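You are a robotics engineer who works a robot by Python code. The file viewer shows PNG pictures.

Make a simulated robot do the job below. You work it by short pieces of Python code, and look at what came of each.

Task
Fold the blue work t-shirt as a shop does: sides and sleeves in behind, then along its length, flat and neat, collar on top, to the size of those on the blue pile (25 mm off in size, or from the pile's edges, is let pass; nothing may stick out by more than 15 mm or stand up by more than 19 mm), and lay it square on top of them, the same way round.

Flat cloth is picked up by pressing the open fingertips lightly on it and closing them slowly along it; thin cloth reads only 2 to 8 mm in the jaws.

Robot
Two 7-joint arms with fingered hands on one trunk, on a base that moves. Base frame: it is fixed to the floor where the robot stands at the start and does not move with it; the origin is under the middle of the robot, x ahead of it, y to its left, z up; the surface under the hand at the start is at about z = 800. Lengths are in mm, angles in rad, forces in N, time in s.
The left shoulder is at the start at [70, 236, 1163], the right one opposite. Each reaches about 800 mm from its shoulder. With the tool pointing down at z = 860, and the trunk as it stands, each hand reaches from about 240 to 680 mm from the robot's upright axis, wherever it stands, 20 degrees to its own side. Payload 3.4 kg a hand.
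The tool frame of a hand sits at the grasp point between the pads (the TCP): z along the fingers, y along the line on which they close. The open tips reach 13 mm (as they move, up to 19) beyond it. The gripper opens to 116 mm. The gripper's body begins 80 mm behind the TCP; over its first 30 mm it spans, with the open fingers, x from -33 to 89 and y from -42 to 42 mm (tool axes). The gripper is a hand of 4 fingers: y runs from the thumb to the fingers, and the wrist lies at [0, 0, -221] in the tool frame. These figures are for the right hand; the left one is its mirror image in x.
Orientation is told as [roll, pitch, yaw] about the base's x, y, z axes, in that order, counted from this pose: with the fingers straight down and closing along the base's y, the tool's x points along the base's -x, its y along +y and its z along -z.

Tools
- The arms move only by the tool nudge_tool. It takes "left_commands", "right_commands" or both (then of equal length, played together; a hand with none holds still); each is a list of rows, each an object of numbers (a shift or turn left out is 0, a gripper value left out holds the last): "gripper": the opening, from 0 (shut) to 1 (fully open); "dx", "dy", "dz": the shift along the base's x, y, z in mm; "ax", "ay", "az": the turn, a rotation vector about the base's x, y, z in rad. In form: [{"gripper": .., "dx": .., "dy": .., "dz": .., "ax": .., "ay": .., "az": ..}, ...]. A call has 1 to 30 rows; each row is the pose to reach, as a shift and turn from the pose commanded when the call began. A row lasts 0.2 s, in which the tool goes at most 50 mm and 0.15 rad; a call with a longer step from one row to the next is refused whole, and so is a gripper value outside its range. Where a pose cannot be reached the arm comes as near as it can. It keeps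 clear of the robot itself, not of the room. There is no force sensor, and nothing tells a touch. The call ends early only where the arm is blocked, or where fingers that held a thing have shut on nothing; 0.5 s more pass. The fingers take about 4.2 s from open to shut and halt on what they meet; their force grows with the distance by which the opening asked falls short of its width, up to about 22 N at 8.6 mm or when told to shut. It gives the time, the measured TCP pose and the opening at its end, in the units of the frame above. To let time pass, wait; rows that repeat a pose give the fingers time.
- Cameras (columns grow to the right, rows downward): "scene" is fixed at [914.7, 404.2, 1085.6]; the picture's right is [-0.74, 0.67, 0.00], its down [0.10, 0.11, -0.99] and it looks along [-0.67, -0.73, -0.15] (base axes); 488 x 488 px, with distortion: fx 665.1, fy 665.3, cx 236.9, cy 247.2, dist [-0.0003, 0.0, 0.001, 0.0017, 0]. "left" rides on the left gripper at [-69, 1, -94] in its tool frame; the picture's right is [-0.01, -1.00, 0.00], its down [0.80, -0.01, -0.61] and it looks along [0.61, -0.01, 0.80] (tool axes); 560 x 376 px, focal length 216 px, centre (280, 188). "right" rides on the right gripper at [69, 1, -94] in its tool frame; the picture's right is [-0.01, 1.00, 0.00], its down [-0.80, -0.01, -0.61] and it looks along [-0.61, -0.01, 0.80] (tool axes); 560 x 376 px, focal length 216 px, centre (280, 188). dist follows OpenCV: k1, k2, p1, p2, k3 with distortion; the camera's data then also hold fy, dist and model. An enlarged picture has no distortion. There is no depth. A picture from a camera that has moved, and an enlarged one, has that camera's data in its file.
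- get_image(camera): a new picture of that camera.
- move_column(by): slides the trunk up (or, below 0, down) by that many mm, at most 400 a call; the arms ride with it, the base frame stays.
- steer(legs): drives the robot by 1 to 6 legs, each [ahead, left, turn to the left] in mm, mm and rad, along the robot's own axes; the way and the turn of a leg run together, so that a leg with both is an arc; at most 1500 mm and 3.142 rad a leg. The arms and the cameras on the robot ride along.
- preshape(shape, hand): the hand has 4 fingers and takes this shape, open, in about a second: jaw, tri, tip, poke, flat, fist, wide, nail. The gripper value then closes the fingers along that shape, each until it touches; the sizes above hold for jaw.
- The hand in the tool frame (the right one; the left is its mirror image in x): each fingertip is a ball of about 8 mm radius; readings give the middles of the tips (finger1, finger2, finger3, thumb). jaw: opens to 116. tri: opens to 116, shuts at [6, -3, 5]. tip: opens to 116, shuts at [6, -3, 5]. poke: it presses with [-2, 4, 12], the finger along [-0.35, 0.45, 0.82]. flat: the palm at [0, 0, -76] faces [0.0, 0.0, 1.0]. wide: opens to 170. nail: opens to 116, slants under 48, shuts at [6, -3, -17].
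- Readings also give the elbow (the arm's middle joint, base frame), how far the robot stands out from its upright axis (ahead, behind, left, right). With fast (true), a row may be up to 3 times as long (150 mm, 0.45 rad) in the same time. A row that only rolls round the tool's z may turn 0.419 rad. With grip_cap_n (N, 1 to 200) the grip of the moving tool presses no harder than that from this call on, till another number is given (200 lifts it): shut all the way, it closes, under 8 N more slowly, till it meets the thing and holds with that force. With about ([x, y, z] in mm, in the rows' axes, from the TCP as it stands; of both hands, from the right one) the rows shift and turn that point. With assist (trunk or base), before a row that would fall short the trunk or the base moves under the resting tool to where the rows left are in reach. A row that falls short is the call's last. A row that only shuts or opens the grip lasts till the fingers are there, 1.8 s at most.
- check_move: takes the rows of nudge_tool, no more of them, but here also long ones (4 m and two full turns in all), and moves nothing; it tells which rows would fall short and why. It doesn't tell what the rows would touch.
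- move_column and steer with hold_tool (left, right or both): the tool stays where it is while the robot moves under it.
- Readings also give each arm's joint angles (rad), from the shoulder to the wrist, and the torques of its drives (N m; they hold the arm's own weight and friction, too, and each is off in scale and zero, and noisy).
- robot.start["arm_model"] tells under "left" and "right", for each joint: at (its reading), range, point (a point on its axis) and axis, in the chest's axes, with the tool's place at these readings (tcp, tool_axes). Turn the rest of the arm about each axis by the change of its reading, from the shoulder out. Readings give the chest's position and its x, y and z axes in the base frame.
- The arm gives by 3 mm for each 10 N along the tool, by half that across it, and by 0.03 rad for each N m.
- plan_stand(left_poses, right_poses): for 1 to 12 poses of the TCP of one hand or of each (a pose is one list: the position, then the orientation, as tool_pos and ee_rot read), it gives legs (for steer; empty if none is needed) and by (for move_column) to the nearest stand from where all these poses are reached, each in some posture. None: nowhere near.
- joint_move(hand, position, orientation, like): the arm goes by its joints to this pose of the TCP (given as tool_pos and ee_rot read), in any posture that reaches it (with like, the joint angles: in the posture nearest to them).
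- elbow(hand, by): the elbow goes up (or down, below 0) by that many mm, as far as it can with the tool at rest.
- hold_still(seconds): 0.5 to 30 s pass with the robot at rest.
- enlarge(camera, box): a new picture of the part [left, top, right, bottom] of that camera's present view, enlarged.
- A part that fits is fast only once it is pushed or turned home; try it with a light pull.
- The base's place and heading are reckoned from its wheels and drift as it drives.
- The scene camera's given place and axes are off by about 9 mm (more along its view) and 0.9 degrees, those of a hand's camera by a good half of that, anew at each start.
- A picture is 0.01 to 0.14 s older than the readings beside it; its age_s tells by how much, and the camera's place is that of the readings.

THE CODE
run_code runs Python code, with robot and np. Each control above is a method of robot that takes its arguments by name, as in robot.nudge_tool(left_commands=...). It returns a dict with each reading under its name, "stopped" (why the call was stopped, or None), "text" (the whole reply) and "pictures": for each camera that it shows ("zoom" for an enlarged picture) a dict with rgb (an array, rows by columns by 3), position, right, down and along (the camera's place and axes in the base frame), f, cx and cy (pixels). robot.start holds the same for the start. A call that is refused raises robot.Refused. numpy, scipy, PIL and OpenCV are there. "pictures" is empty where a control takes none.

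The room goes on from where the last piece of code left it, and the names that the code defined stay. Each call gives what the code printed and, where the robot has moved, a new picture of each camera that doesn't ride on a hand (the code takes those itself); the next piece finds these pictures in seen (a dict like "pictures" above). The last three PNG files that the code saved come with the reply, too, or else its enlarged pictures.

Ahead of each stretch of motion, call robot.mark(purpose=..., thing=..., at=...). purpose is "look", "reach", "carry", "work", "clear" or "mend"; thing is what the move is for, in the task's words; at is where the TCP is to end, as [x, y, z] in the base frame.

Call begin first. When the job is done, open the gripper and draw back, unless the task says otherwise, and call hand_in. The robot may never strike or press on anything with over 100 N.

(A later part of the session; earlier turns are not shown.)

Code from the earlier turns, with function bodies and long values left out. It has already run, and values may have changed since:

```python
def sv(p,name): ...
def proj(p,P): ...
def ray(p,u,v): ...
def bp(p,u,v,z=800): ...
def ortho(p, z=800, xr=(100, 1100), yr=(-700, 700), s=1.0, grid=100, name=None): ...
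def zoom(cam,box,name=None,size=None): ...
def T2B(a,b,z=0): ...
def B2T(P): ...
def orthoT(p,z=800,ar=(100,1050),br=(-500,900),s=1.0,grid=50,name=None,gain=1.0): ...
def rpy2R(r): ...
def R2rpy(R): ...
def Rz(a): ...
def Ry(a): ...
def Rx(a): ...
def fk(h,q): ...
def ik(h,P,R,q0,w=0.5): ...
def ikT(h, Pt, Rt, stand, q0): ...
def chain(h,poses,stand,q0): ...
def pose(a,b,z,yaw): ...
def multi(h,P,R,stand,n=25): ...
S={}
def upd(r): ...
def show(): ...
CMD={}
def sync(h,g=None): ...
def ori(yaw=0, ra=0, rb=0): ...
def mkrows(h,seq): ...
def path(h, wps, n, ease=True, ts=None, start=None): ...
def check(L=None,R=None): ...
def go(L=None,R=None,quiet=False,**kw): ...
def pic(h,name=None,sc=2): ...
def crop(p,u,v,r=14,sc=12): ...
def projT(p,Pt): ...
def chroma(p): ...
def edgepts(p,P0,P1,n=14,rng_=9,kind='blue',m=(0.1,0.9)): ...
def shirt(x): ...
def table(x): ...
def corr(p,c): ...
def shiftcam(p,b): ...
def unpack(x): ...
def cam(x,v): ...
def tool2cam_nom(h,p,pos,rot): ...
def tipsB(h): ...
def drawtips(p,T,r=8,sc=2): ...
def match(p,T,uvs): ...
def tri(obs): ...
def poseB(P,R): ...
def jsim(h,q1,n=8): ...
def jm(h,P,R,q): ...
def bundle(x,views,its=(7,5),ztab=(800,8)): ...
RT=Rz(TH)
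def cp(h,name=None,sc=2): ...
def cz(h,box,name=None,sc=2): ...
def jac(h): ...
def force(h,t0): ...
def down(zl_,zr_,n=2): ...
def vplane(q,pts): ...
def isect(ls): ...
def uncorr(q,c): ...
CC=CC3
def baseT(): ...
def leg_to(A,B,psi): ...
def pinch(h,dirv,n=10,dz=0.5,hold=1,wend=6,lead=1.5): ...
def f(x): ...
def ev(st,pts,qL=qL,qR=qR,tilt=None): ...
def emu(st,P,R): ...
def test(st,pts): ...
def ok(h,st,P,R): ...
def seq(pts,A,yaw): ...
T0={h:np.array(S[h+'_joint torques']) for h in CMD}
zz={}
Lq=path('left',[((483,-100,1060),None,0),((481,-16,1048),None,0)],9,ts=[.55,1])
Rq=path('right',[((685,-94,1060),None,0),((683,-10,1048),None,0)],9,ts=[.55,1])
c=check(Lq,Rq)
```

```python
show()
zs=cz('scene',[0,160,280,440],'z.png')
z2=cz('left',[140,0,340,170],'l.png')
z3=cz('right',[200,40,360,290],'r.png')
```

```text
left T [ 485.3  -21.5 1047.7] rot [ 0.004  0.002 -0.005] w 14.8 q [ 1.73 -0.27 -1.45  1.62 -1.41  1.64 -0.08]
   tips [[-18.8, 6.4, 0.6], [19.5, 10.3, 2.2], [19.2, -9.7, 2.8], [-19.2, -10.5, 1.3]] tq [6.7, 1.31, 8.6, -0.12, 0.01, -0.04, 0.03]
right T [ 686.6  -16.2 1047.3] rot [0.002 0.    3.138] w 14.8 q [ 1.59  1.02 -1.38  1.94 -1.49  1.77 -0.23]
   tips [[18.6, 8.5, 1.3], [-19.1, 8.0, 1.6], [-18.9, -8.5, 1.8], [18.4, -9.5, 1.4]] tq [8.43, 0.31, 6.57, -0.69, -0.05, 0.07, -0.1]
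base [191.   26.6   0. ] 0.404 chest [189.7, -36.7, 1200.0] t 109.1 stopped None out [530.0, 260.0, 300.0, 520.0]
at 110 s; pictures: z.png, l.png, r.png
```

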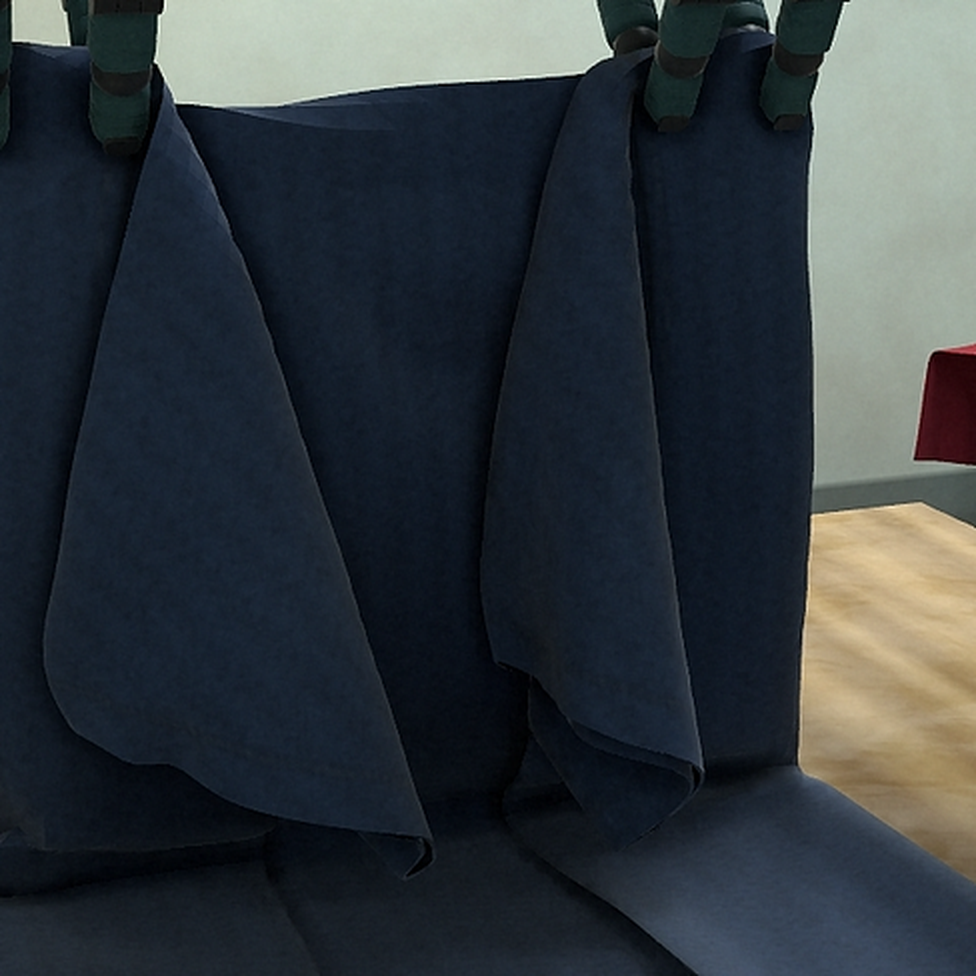

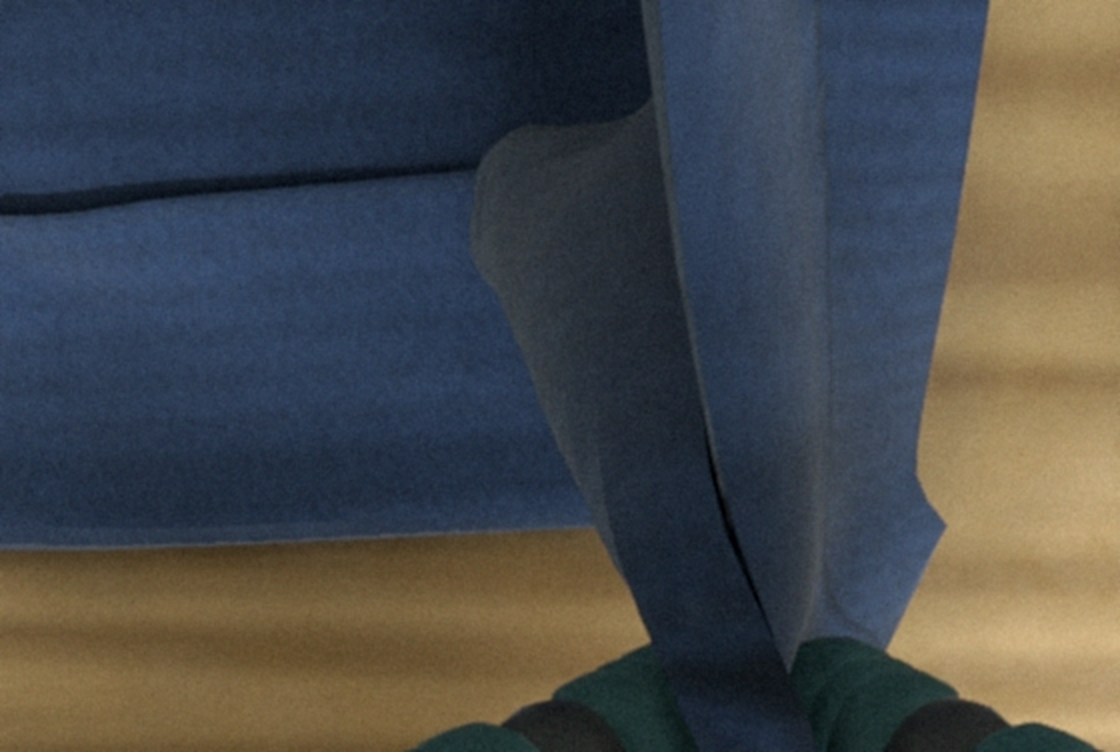

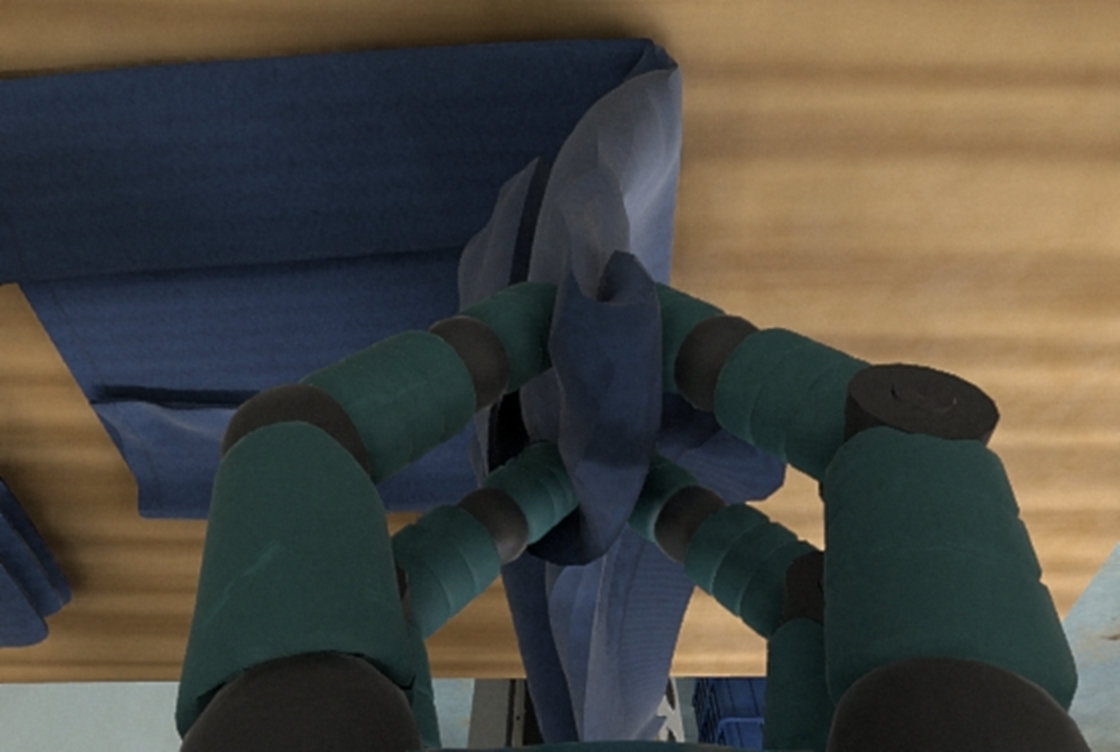

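```python
robot.mark(purpose='work',thing='fold the blue t-shirt along its length',at=list(T2B(678,230,838)))
Lq=path('left',[((483,50,1008),ori(0,-0.04),0),((479,150,920),ori(0,-0.12),0),((476,222,840),ori(0.02,-0.18),0)],14,ts=[.26,.66,1])
Rq=path('right',[((685,56,1008),ori(np.pi,-0.04),0),((681,157,920),ori(np.pi,-0.12),0),((678,229,840),ori(np.pi+0.02,-0.18),0)],14,ts=[.26,.66,1])
c=check(Lq,Rq)
if 'every row is in reach' in c['text']:
    go(Lq,Rq)
    a=cp('left','l.png'); b=cp('right','r.png')
    orthoT(b,z=815,ar=(380,780),br=(-100,450),s=2,name='or.png',gain=1.3)
```

```text
every row is in reach
left fingertips at the last pose, as now bent (base frame): [[542.0, 63.0, 838.0], [506.0, 77.0, 836.0], [500.0, 58.0, 840.0], [536.0, 46.0, 840.0]]
right fingertips at the last pose, as now bent (base frame): [[731.0, -8.0, 840.0], [695.0, 3.0, 840.0], [700.0, 18.0, 837.0], [735.0, 9.0, 836.0]]
left T [475.5 223.4 840.3] rot [-0.18   0.003  0.019] w 14.4 q [ 1.35  0.7  -1.81  2.08 -1.82  1.17 -0.55]
   tips [[-18.8, 6.4, 0.6], [18.1, 8.8, 2.0], [18.6, -10.4, 3.2], [-19.2, -10.5, 1.3]] tq [7.37, 0.87, 7.06, 1.46, 0.22, 0.07, 0.11]
right T [677.  229.9 840.2] rot [ 0.178 -0.003  3.162] w 14.8 q [ 1.31 -0.12 -1.64  0.72 -1.77  1.52 -0.31]
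   tips [[19.4, 7.9, 2.2], [-19.1, 8.0, 1.6], [-18.9, -8.5, 1.8], [18.4, -9.5, 1.4]] tq [11.66, -1.18, 4.03, 0.22, -0.13, -0.1, -0.08]
base [191.1  26.5   0. ] 0.404 chest [190.0, -34.6, 1200.0] t 113.9 stopped None out [630.0, 260.0, 460.0, 290.0]
at 115 s; pictures: scene, l.png, r.png, or.png
```

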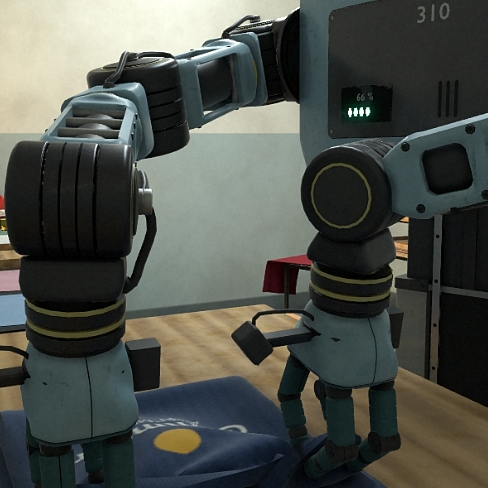

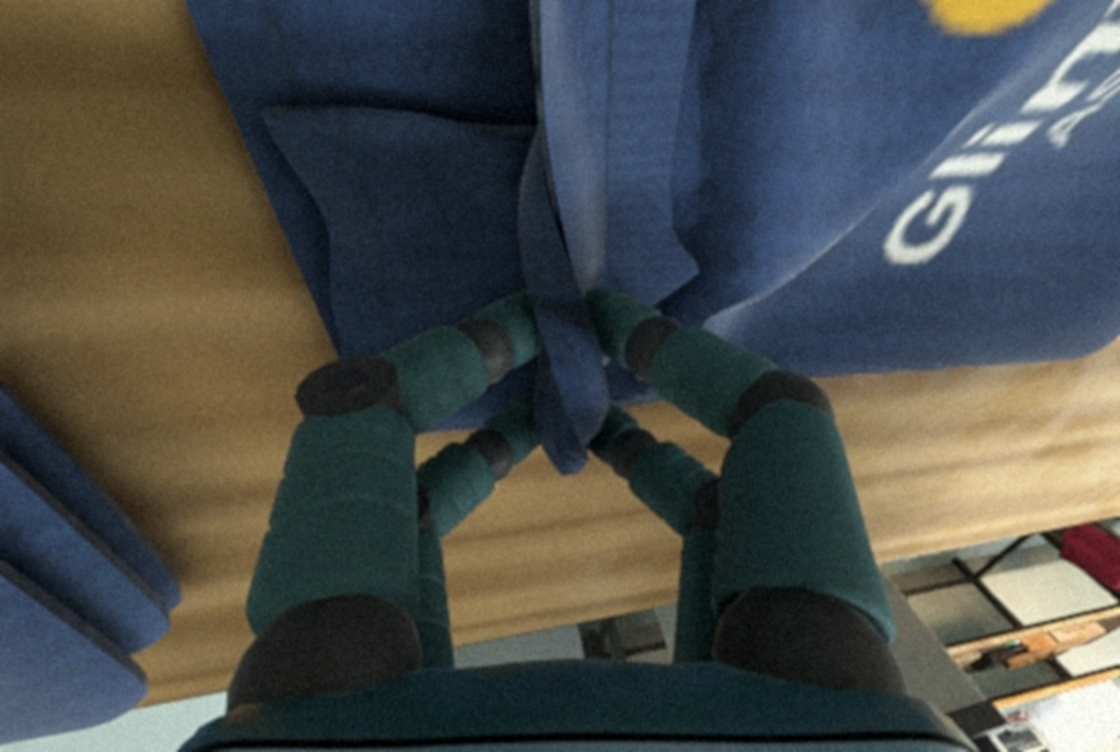

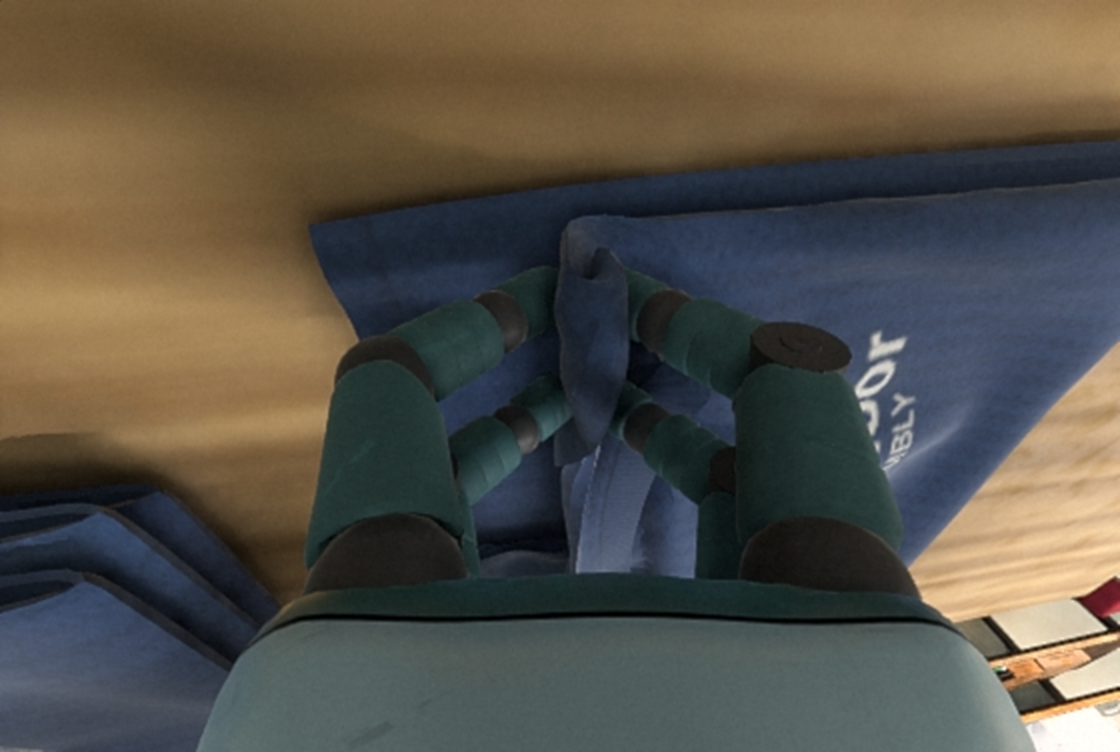

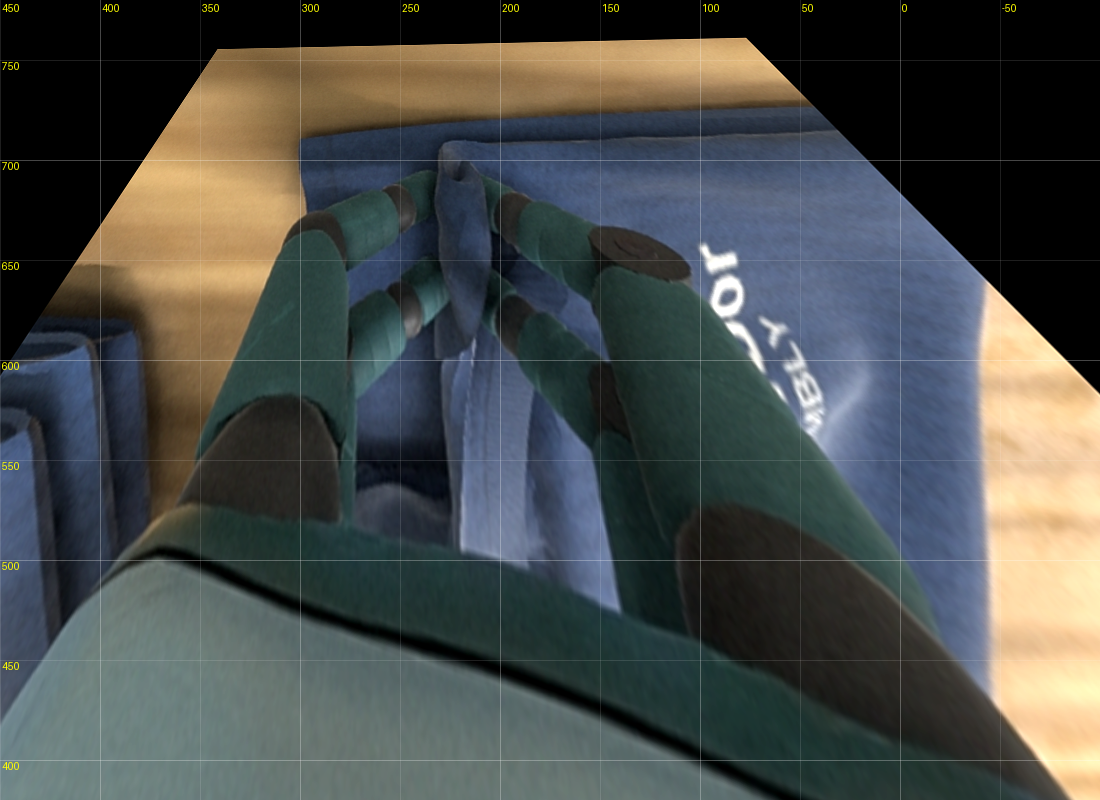

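```python
orthoT(a,z=818,ar=(380,600),br=(-80,400),s=2.4,name='ol.png',gain=1.4)
zs=cz('scene',[120,350,400,488],'z.png')
orthoT(corr(seen['scene'],CC['scene']),z=820,ar=(380,760),br=(-100,320),s=2.2,name='os.png',gain=1.5)
```

```text
at 119 s; pictures: ol.png, z.png, os.png
```

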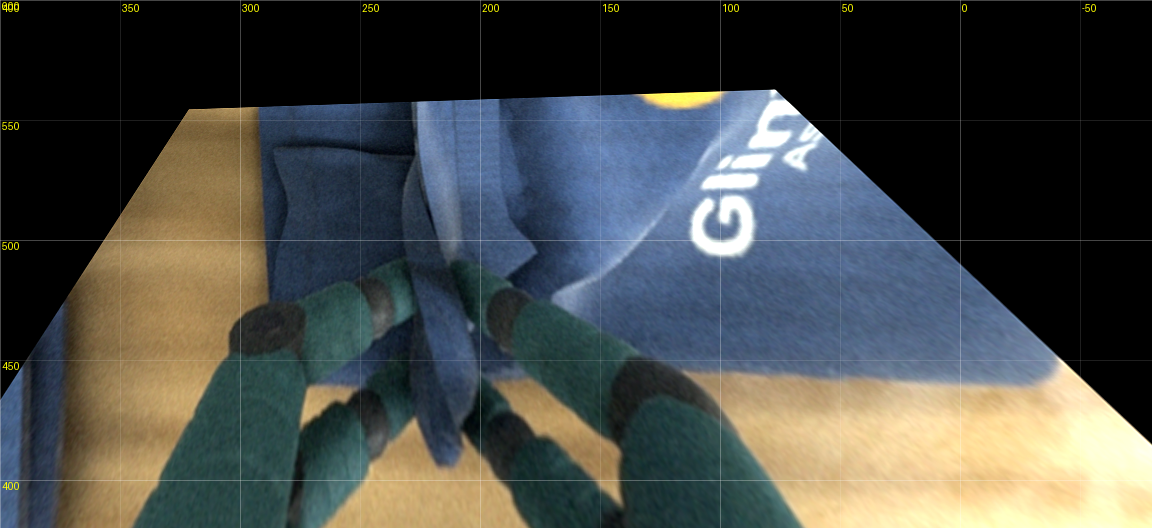

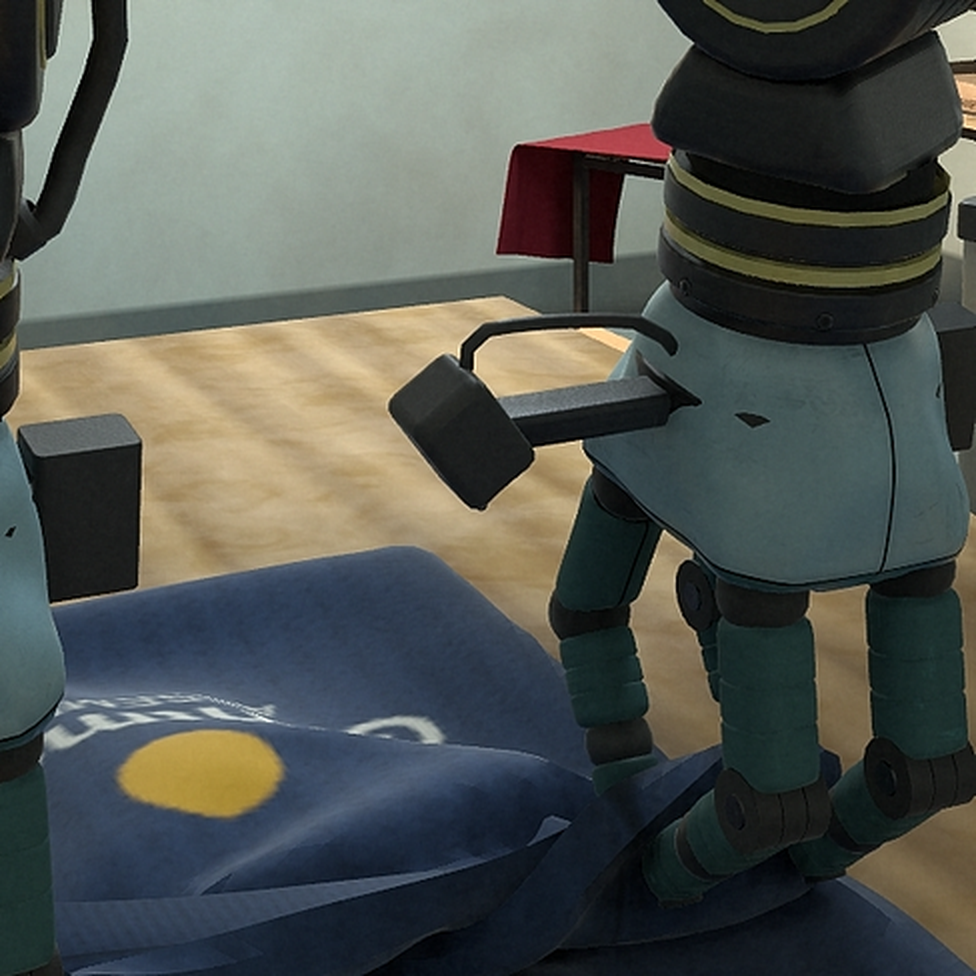

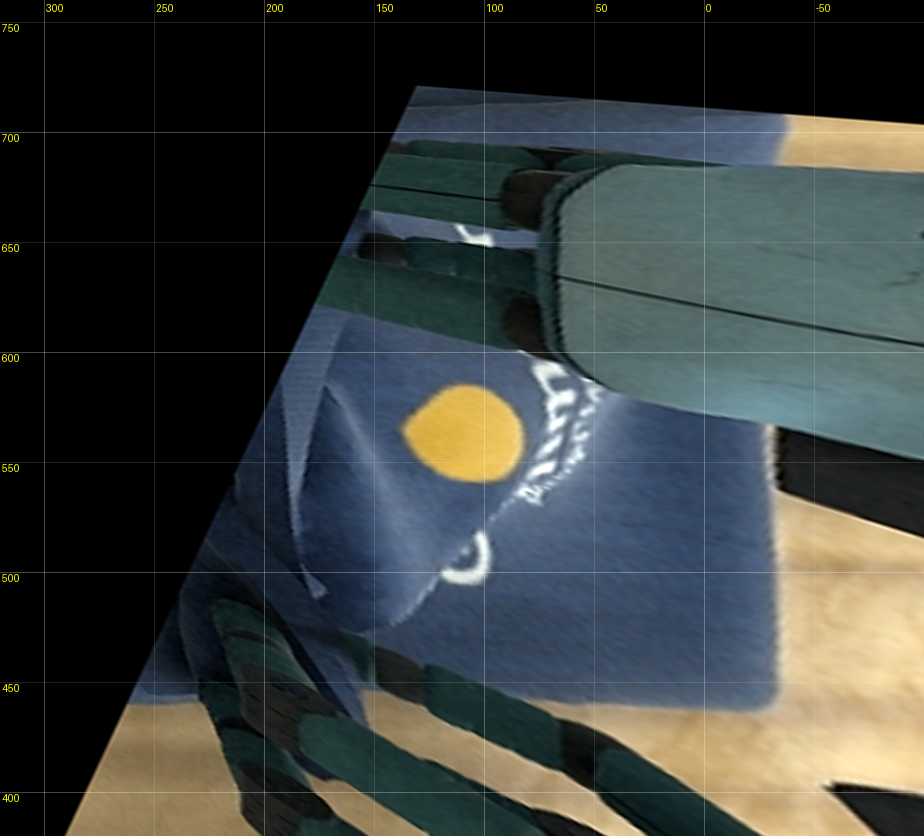

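```python
robot.mark(purpose='clear',thing='shoulders of the blue t-shirt',at=list(T2B(681,232,846)))
Lq=path('left',[((478,227,838),None,0.02),((478,226,846),ori(0.02,0),0.64)],16,ts=[.14,1],ease=False)
Rq=path('right',[((681,234,838),None,0.02),((681,233,846),ori(np.pi+0.02,0),0.64)],16,ts=[.14,1],ease=False)
c=check(Lq,Rq)
if 'every row is in reach' in c['text']:
    go(Lq,Rq)
    a=cp('left','l.png'); b=cp('right','r.png'); zs=cz('scene',[100,350,400,488],'z.png')
```

```text
every row is in reach
left fingertips at the last pose, as now bent (base frame): [[545.0, 66.0, 845.0], [509.0, 79.0, 844.0], [504.0, 61.0, 843.0], [540.0, 49.0, 844.0]]
right fingertips at the last pose, as now bent (base frame): [[735.0, -5.0, 844.0], [699.0, 6.0, 844.0], [704.0, 21.0, 844.0], [740.0, 12.0, 844.0]]
left T [477.6 226.8 846.4] rot [-0.002 -0.002  0.023] w 75.2 q [ 1.4   0.58 -1.84  2.07 -1.89  1.33 -0.4 ]
   tips [[-19.0, 44.7, 4.7], [18.6, 44.4, 5.4], [19.8, -43.1, 4.3], [-19.7, -44.5, 5.4]] tq [7.63, -0.03, 7.39, 1.01, -0.15, 0.04, 0.1]
right T [680.2 234.1 846.2] rot [0.004 0.    3.162] w 74.5 q [ 1.31  0.07 -1.6   1.   -1.77  1.4  -0.24]
   tips [[19.3, 45.8, 5.1], [-19.1, 45.4, 5.6], [-19.1, -45.7, 4.7], [17.7, -44.4, 4.8]] tq [10.94, -0.85, 5.09, 0.44, 0.06, -0.01, -0.08]
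base [191.1  26.5   0. ] 0.404 chest [190.1, -34.6, 1200.0] t 122.7 stopped None out [630.0, 260.0, 430.0, 300.0]
at 123 s; pictures: scene, l.png, r.png, z.png
```

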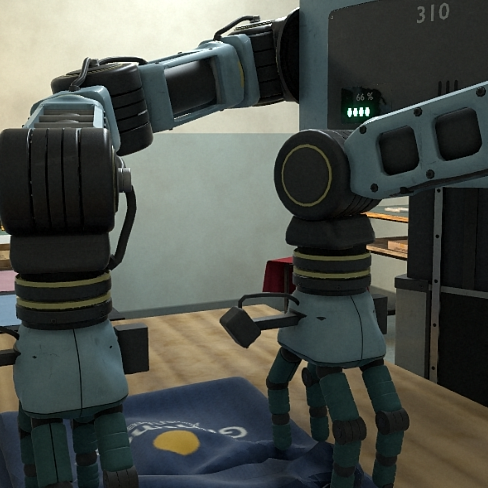

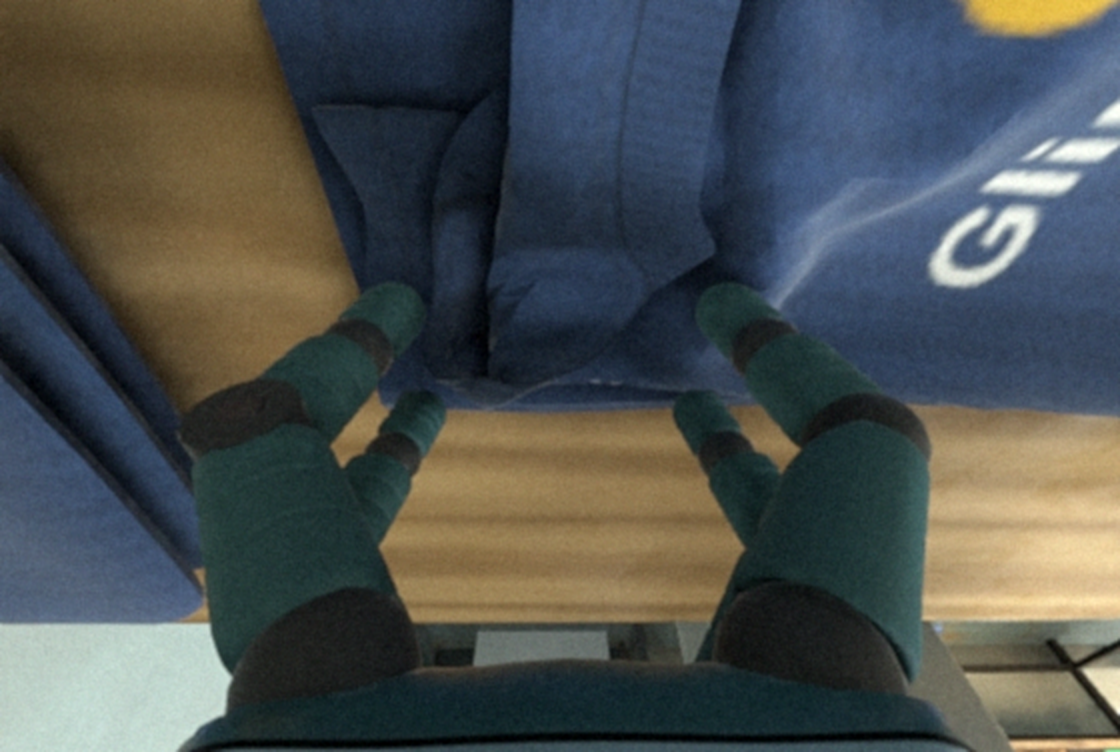

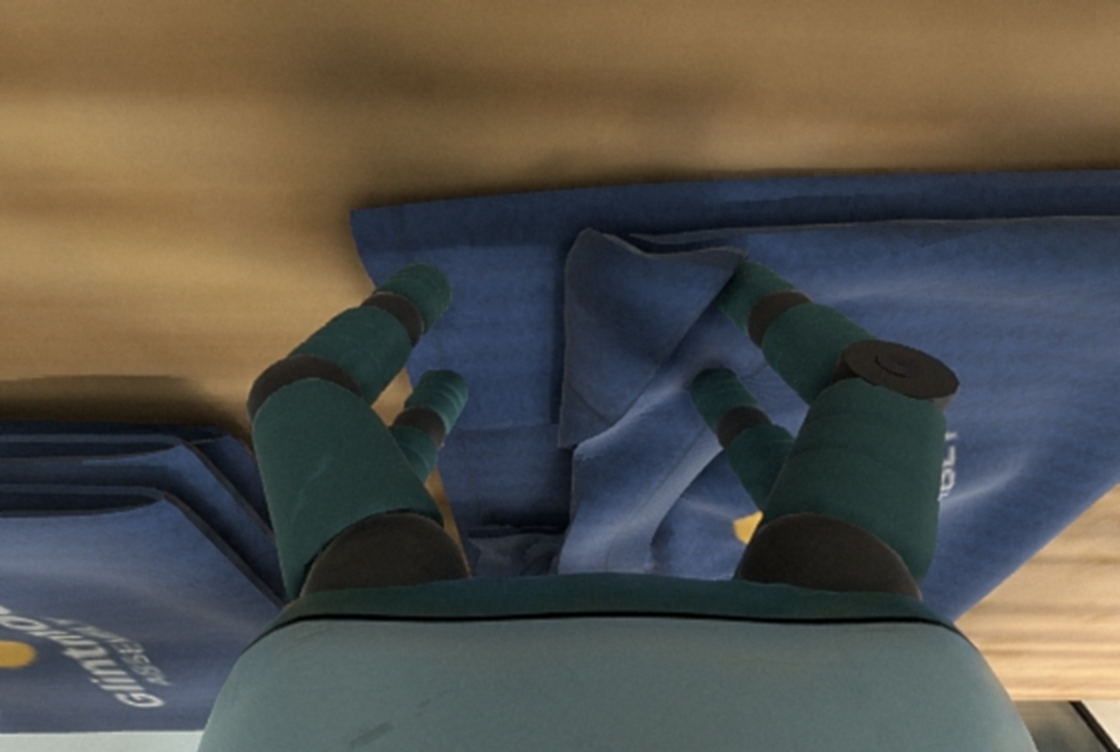

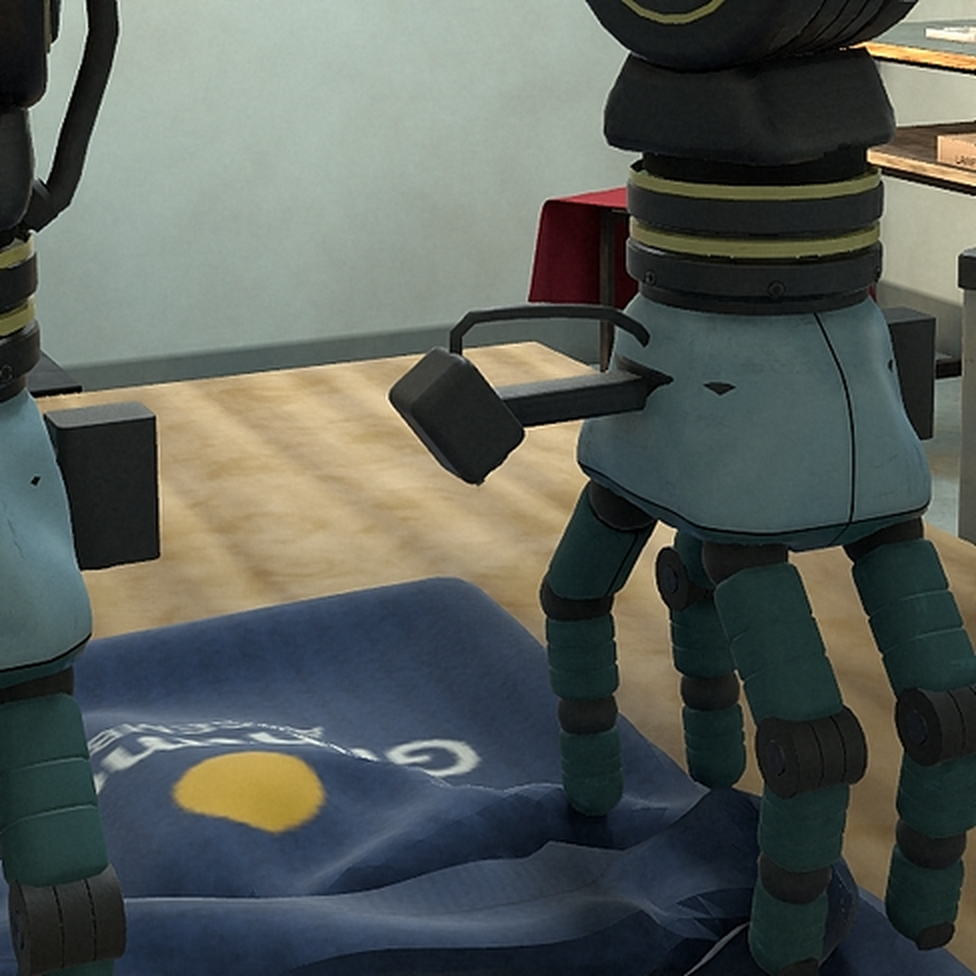

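```python
def ballpose(A,Bb,zb,tilt,w,yaw):
    y=w/2+8
    return (np.array([A,Bb+y*np.cos(tilt)-5*np.sin(tilt),zb+y*np.sin(tilt)+5*np.cos(tilt)]),ori(yaw,tilt),w/116)
robot.mark(purpose='work',thing='smooth the collar and shoulders flat',at=list(T2B(681,345,850)))
Lq=path('left',[ballpose(479,186,831,0.2,74,0.02),ballpose(479,215,829.5,0.36,74,0.02),ballpose(479,258,829,0.46,70,0.02)],11,ts=[.25,.55,1],ease=False)
Rq=path('right',[ballpose(682,195,833,0.2,74,np.pi+0.02),ballpose(682,222,830,0.36,74,np.pi+0.02),ballpose(682,265,829,0.46,70,np.pi+0.02)],11,ts=[.25,.55,1],ease=False)
c=check(Lq,Rq)
if 'every row is in reach' in c['text']:
    go(Lq,Rq)
    a=cp('left','l.png'); b=cp('right','r.png')
```

```text
every row is in reach
left fingertips at the last pose, as now bent (base frame): [[578.0, 165.0, 868.0], [542.0, 176.0, 868.0], [518.0, 100.0, 828.0], [554.0, 88.0, 828.0]]
right fingertips at the last pose, as now bent (base frame): [[749.0, 30.0, 828.0], [713.0, 42.0, 828.0], [736.0, 119.0, 868.0], [772.0, 108.0, 868.0]]
left T [478.4 294.6 852.8] rot [ 0.45  -0.01   0.021] w 69.5 q [ 1.49  0.43 -1.98  2.02 -1.99  1.64 -0.28]
   tips [[-18.8, 42.2, 4.6], [18.6, 41.8, 5.1], [19.3, -43.1, 4.4], [-18.6, -43.1, 5.2]] tq [7.68, -0.06, 6.96, 0.61, -0.24, 0.35, 0.12]
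right T [681.7 302.2 852.8] rot [-0.459  0.005  3.162] w 69.9 q [ 1.2   0.19 -1.48  1.13 -1.8   0.99 -0.28]
   tips [[18.4, 42.8, 5.3], [-19.1, 43.2, 5.2], [-18.6, -43.0, 5.3], [18.4, -43.6, 5.4]] tq [10.55, -0.72, 5.74, 1.76, 0.04, -0.54, -0.01]
base [191.1  26.5   0. ] 0.404 chest [190.1, -34.8, 1200.0] t 125.5 stopped None out [630.0, 260.0, 390.0, 330.0]
at 126 s; pictures: scene, l.png, r.png
```

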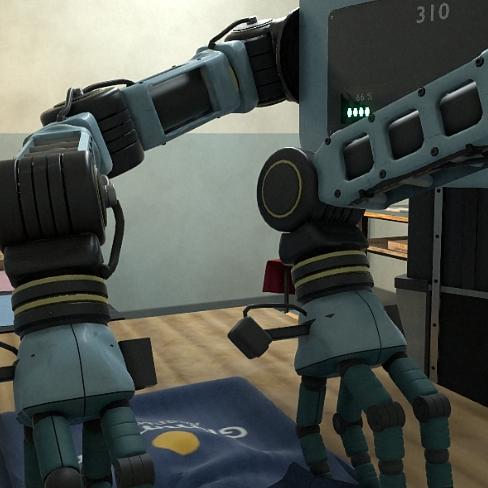

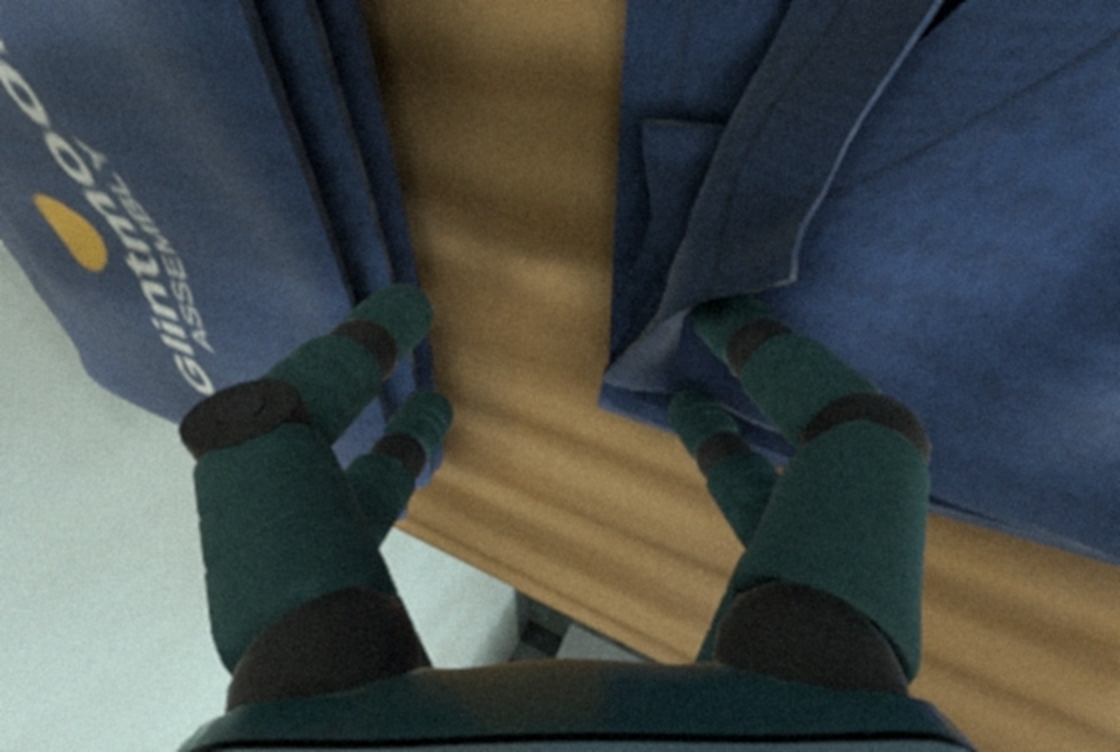

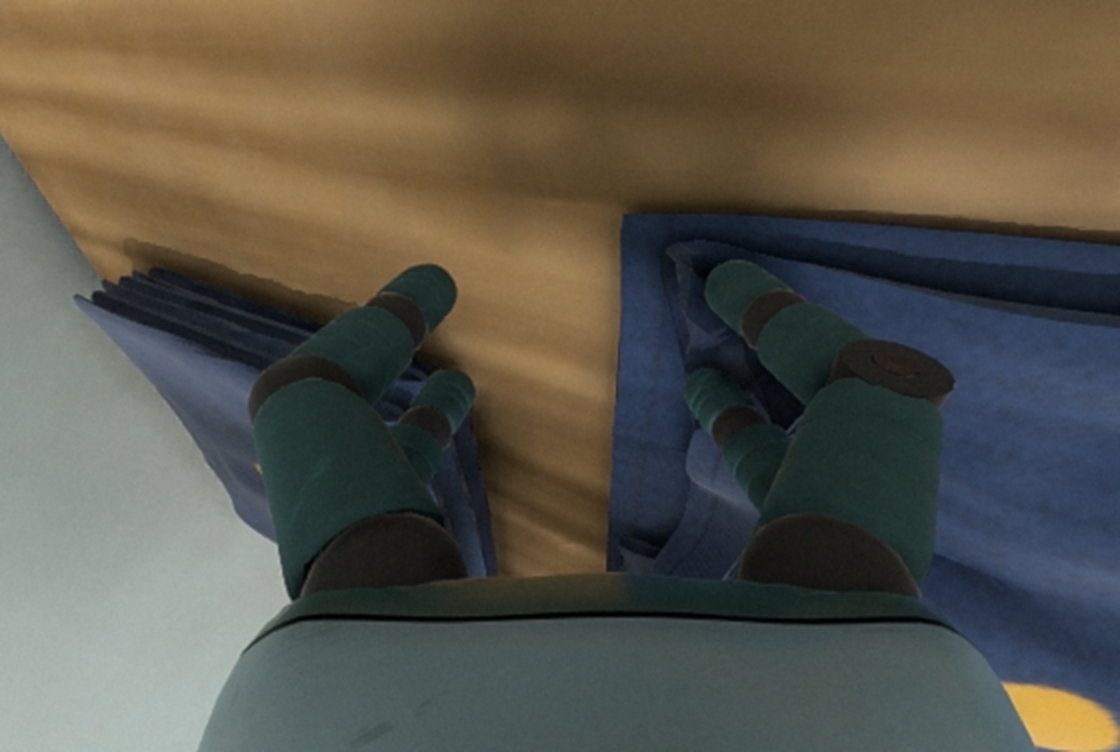

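```python
Lq=path('left',[ballpose(484,290,827.5,0.52,66,0.02),ballpose(487,316,828,0.58,62,0.02)],7,ts=[.55,1],ease=False)
Rq=path('right',[ballpose(678,297,827,0.52,66,np.pi+0.02),ballpose(675,322,827,0.58,62,np.pi+0.02)],7,ts=[.55,1],ease=False)
c=check(Lq,Rq)
if 'every row is in reach' in c['text']:
    go(Lq,Rq)
    a=cp('left','l.png'); b=cp('right','r.png')
```

```text
every row is in reach
left fingertips at the last pose, as now bent (base frame): [[600.0, 207.0, 873.0], [564.0, 218.0, 872.0], [543.0, 150.0, 826.0], [580.0, 139.0, 826.0]]
right fingertips at the last pose, as now bent (base frame): [[760.0, 85.0, 825.0], [724.0, 97.0, 825.0], [745.0, 165.0, 872.0], [780.0, 154.0, 872.0]]
left T [486.6 346.9 853.2] rot [ 0.573 -0.014  0.019] w 61.6 q [ 1.53  0.48 -2.05  1.99 -2.05  1.67 -0.34]
   tips [[-18.9, 38.7, 4.9], [18.7, 38.8, 4.8], [19.0, -39.2, 5.8], [-19.3, -38.8, 5.3]] tq [8.05, 0.81, 6.91, 0.82, -0.21, 0.4, 0.02]
right T [674.2 352.9 852.6] rot [-0.578  0.009  3.158] w 61.9 q [ 1.16  0.06 -1.45  0.98 -1.79  0.87 -0.34]
   tips [[19.0, 39.2, 4.4], [-19.4, 37.6, 3.5], [-18.9, -38.5, 4.9], [18.4, -39.9, 4.8]] tq [10.65, -0.99, 5.07, 2.1, 0.12, -0.69, 0.01]
base [191.1  26.5   0. ] 0.404 chest [190.2, -34.6, 1200.0] t 127.7 stopped None out [640.0, 260.0, 410.0, 300.0]
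at 128 s; pictures: scene, l.png, r.png
```

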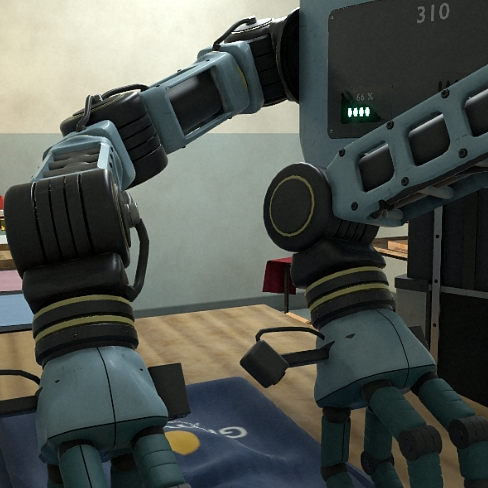

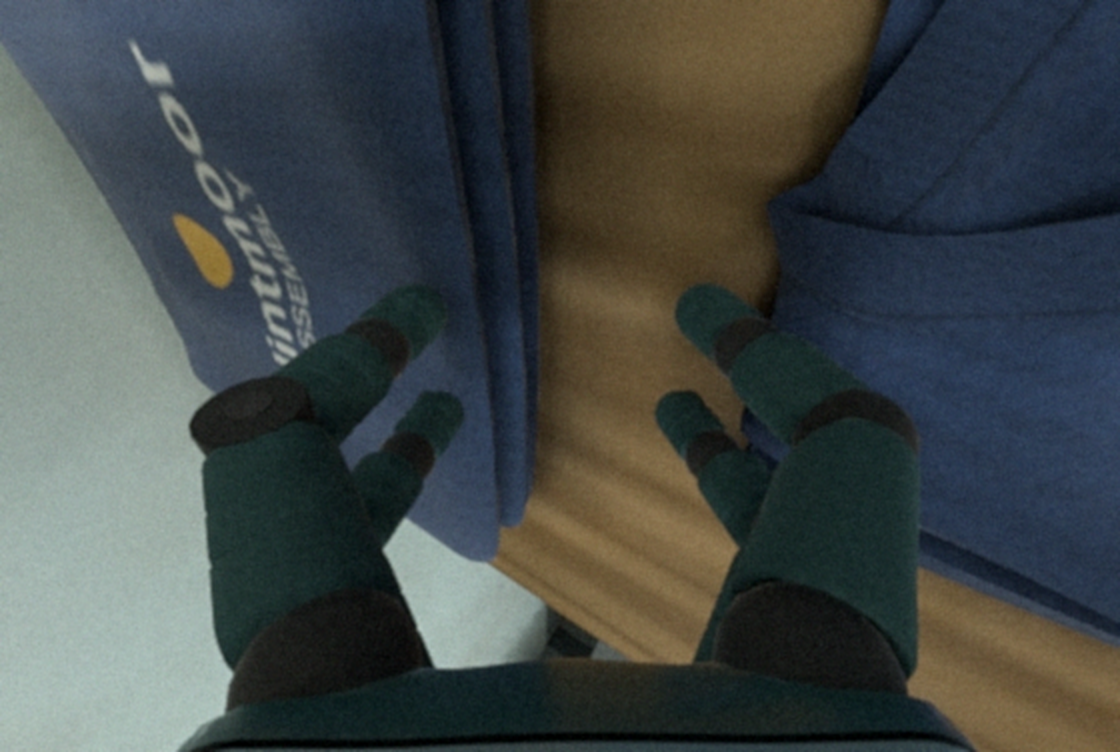

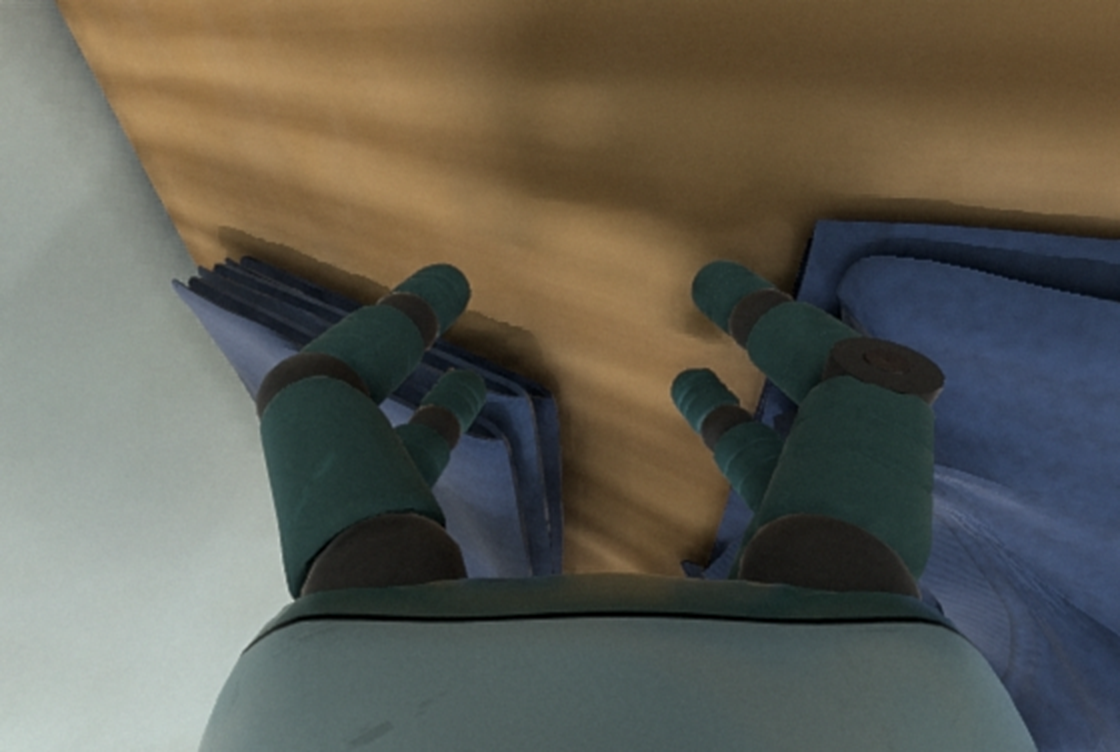

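```python
robot.mark(purpose='reach',thing='collar end of the folded blue t-shirt',at=list(T2B(680,270,822)))
Lq=path('left',[((485,335,895),ori(0.02,0.42),None),((478,255,975),ori(0,0),0.55)],10,ts=[.33,1])
Rq=path('right',[((676,340,895),ori(np.pi+0.02,0.42),None),((680,255,975),ori(np.pi,0),0.55)],10,ts=[.33,1])
c=check(Lq,Rq)
if 'every row is in reach' in c['text']:
    go(Lq,Rq)
    a=cp('left'); b=cp('right','r.png')
    orthoT(b,z=818,ar=(380,780),br=(-100,450),s=2,name='or.png',gain=1.4); zs=cz('scene',[0,330,380,488],'z.png',2.4)
```

```text
every row is in reach
left fingertips at the last pose, as now bent (base frame): [[564.0, 124.0, 970.0], [528.0, 136.0, 970.0], [504.0, 62.0, 970.0], [540.0, 50.0, 970.0]]
right fingertips at the last pose, as now bent (base frame): [[731.0, -14.0, 970.0], [696.0, -1.0, 970.0], [720.0, 72.0, 970.0], [755.0, 61.0, 970.0]]
left T [477.2 256.2 974.9] rot [-0.002 -0.004 -0.003] w 63.1 q [ 1.68  0.73 -1.68  2.2  -1.53  1.49 -0.51]
   tips [[-18.9, 38.7, 4.9], [18.6, 40.1, 5.2], [19.0, -39.2, 5.8], [-18.5, -40.4, 5.6]] tq [7.07, 0.63, 7.97, -0.37, 0.0, -0.15, 0.14]
right T [679.8 256.2 974.9] rot [0.    0.002 3.142] w 62.7 q [ 1.52  0.03 -1.49  1.01 -1.66  1.61 -0.2 ]
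   tips [[18.6, 40.1, 4.9], [-18.5, 38.6, 5.2], [-18.9, -38.5, 4.9], [18.4, -39.9, 4.8]] tq [11.04, -0.65, 5.51, 0.17, 0.1, 0.08, -0.01]
base [191.1  26.5   0. ] 0.404 chest [190.1, -34.4, 1198.1] t 130.7 stopped None out [630.0, 260.0, 460.0, 290.0]
at 131 s; pictures: scene, r.png, or.png, z.png
```

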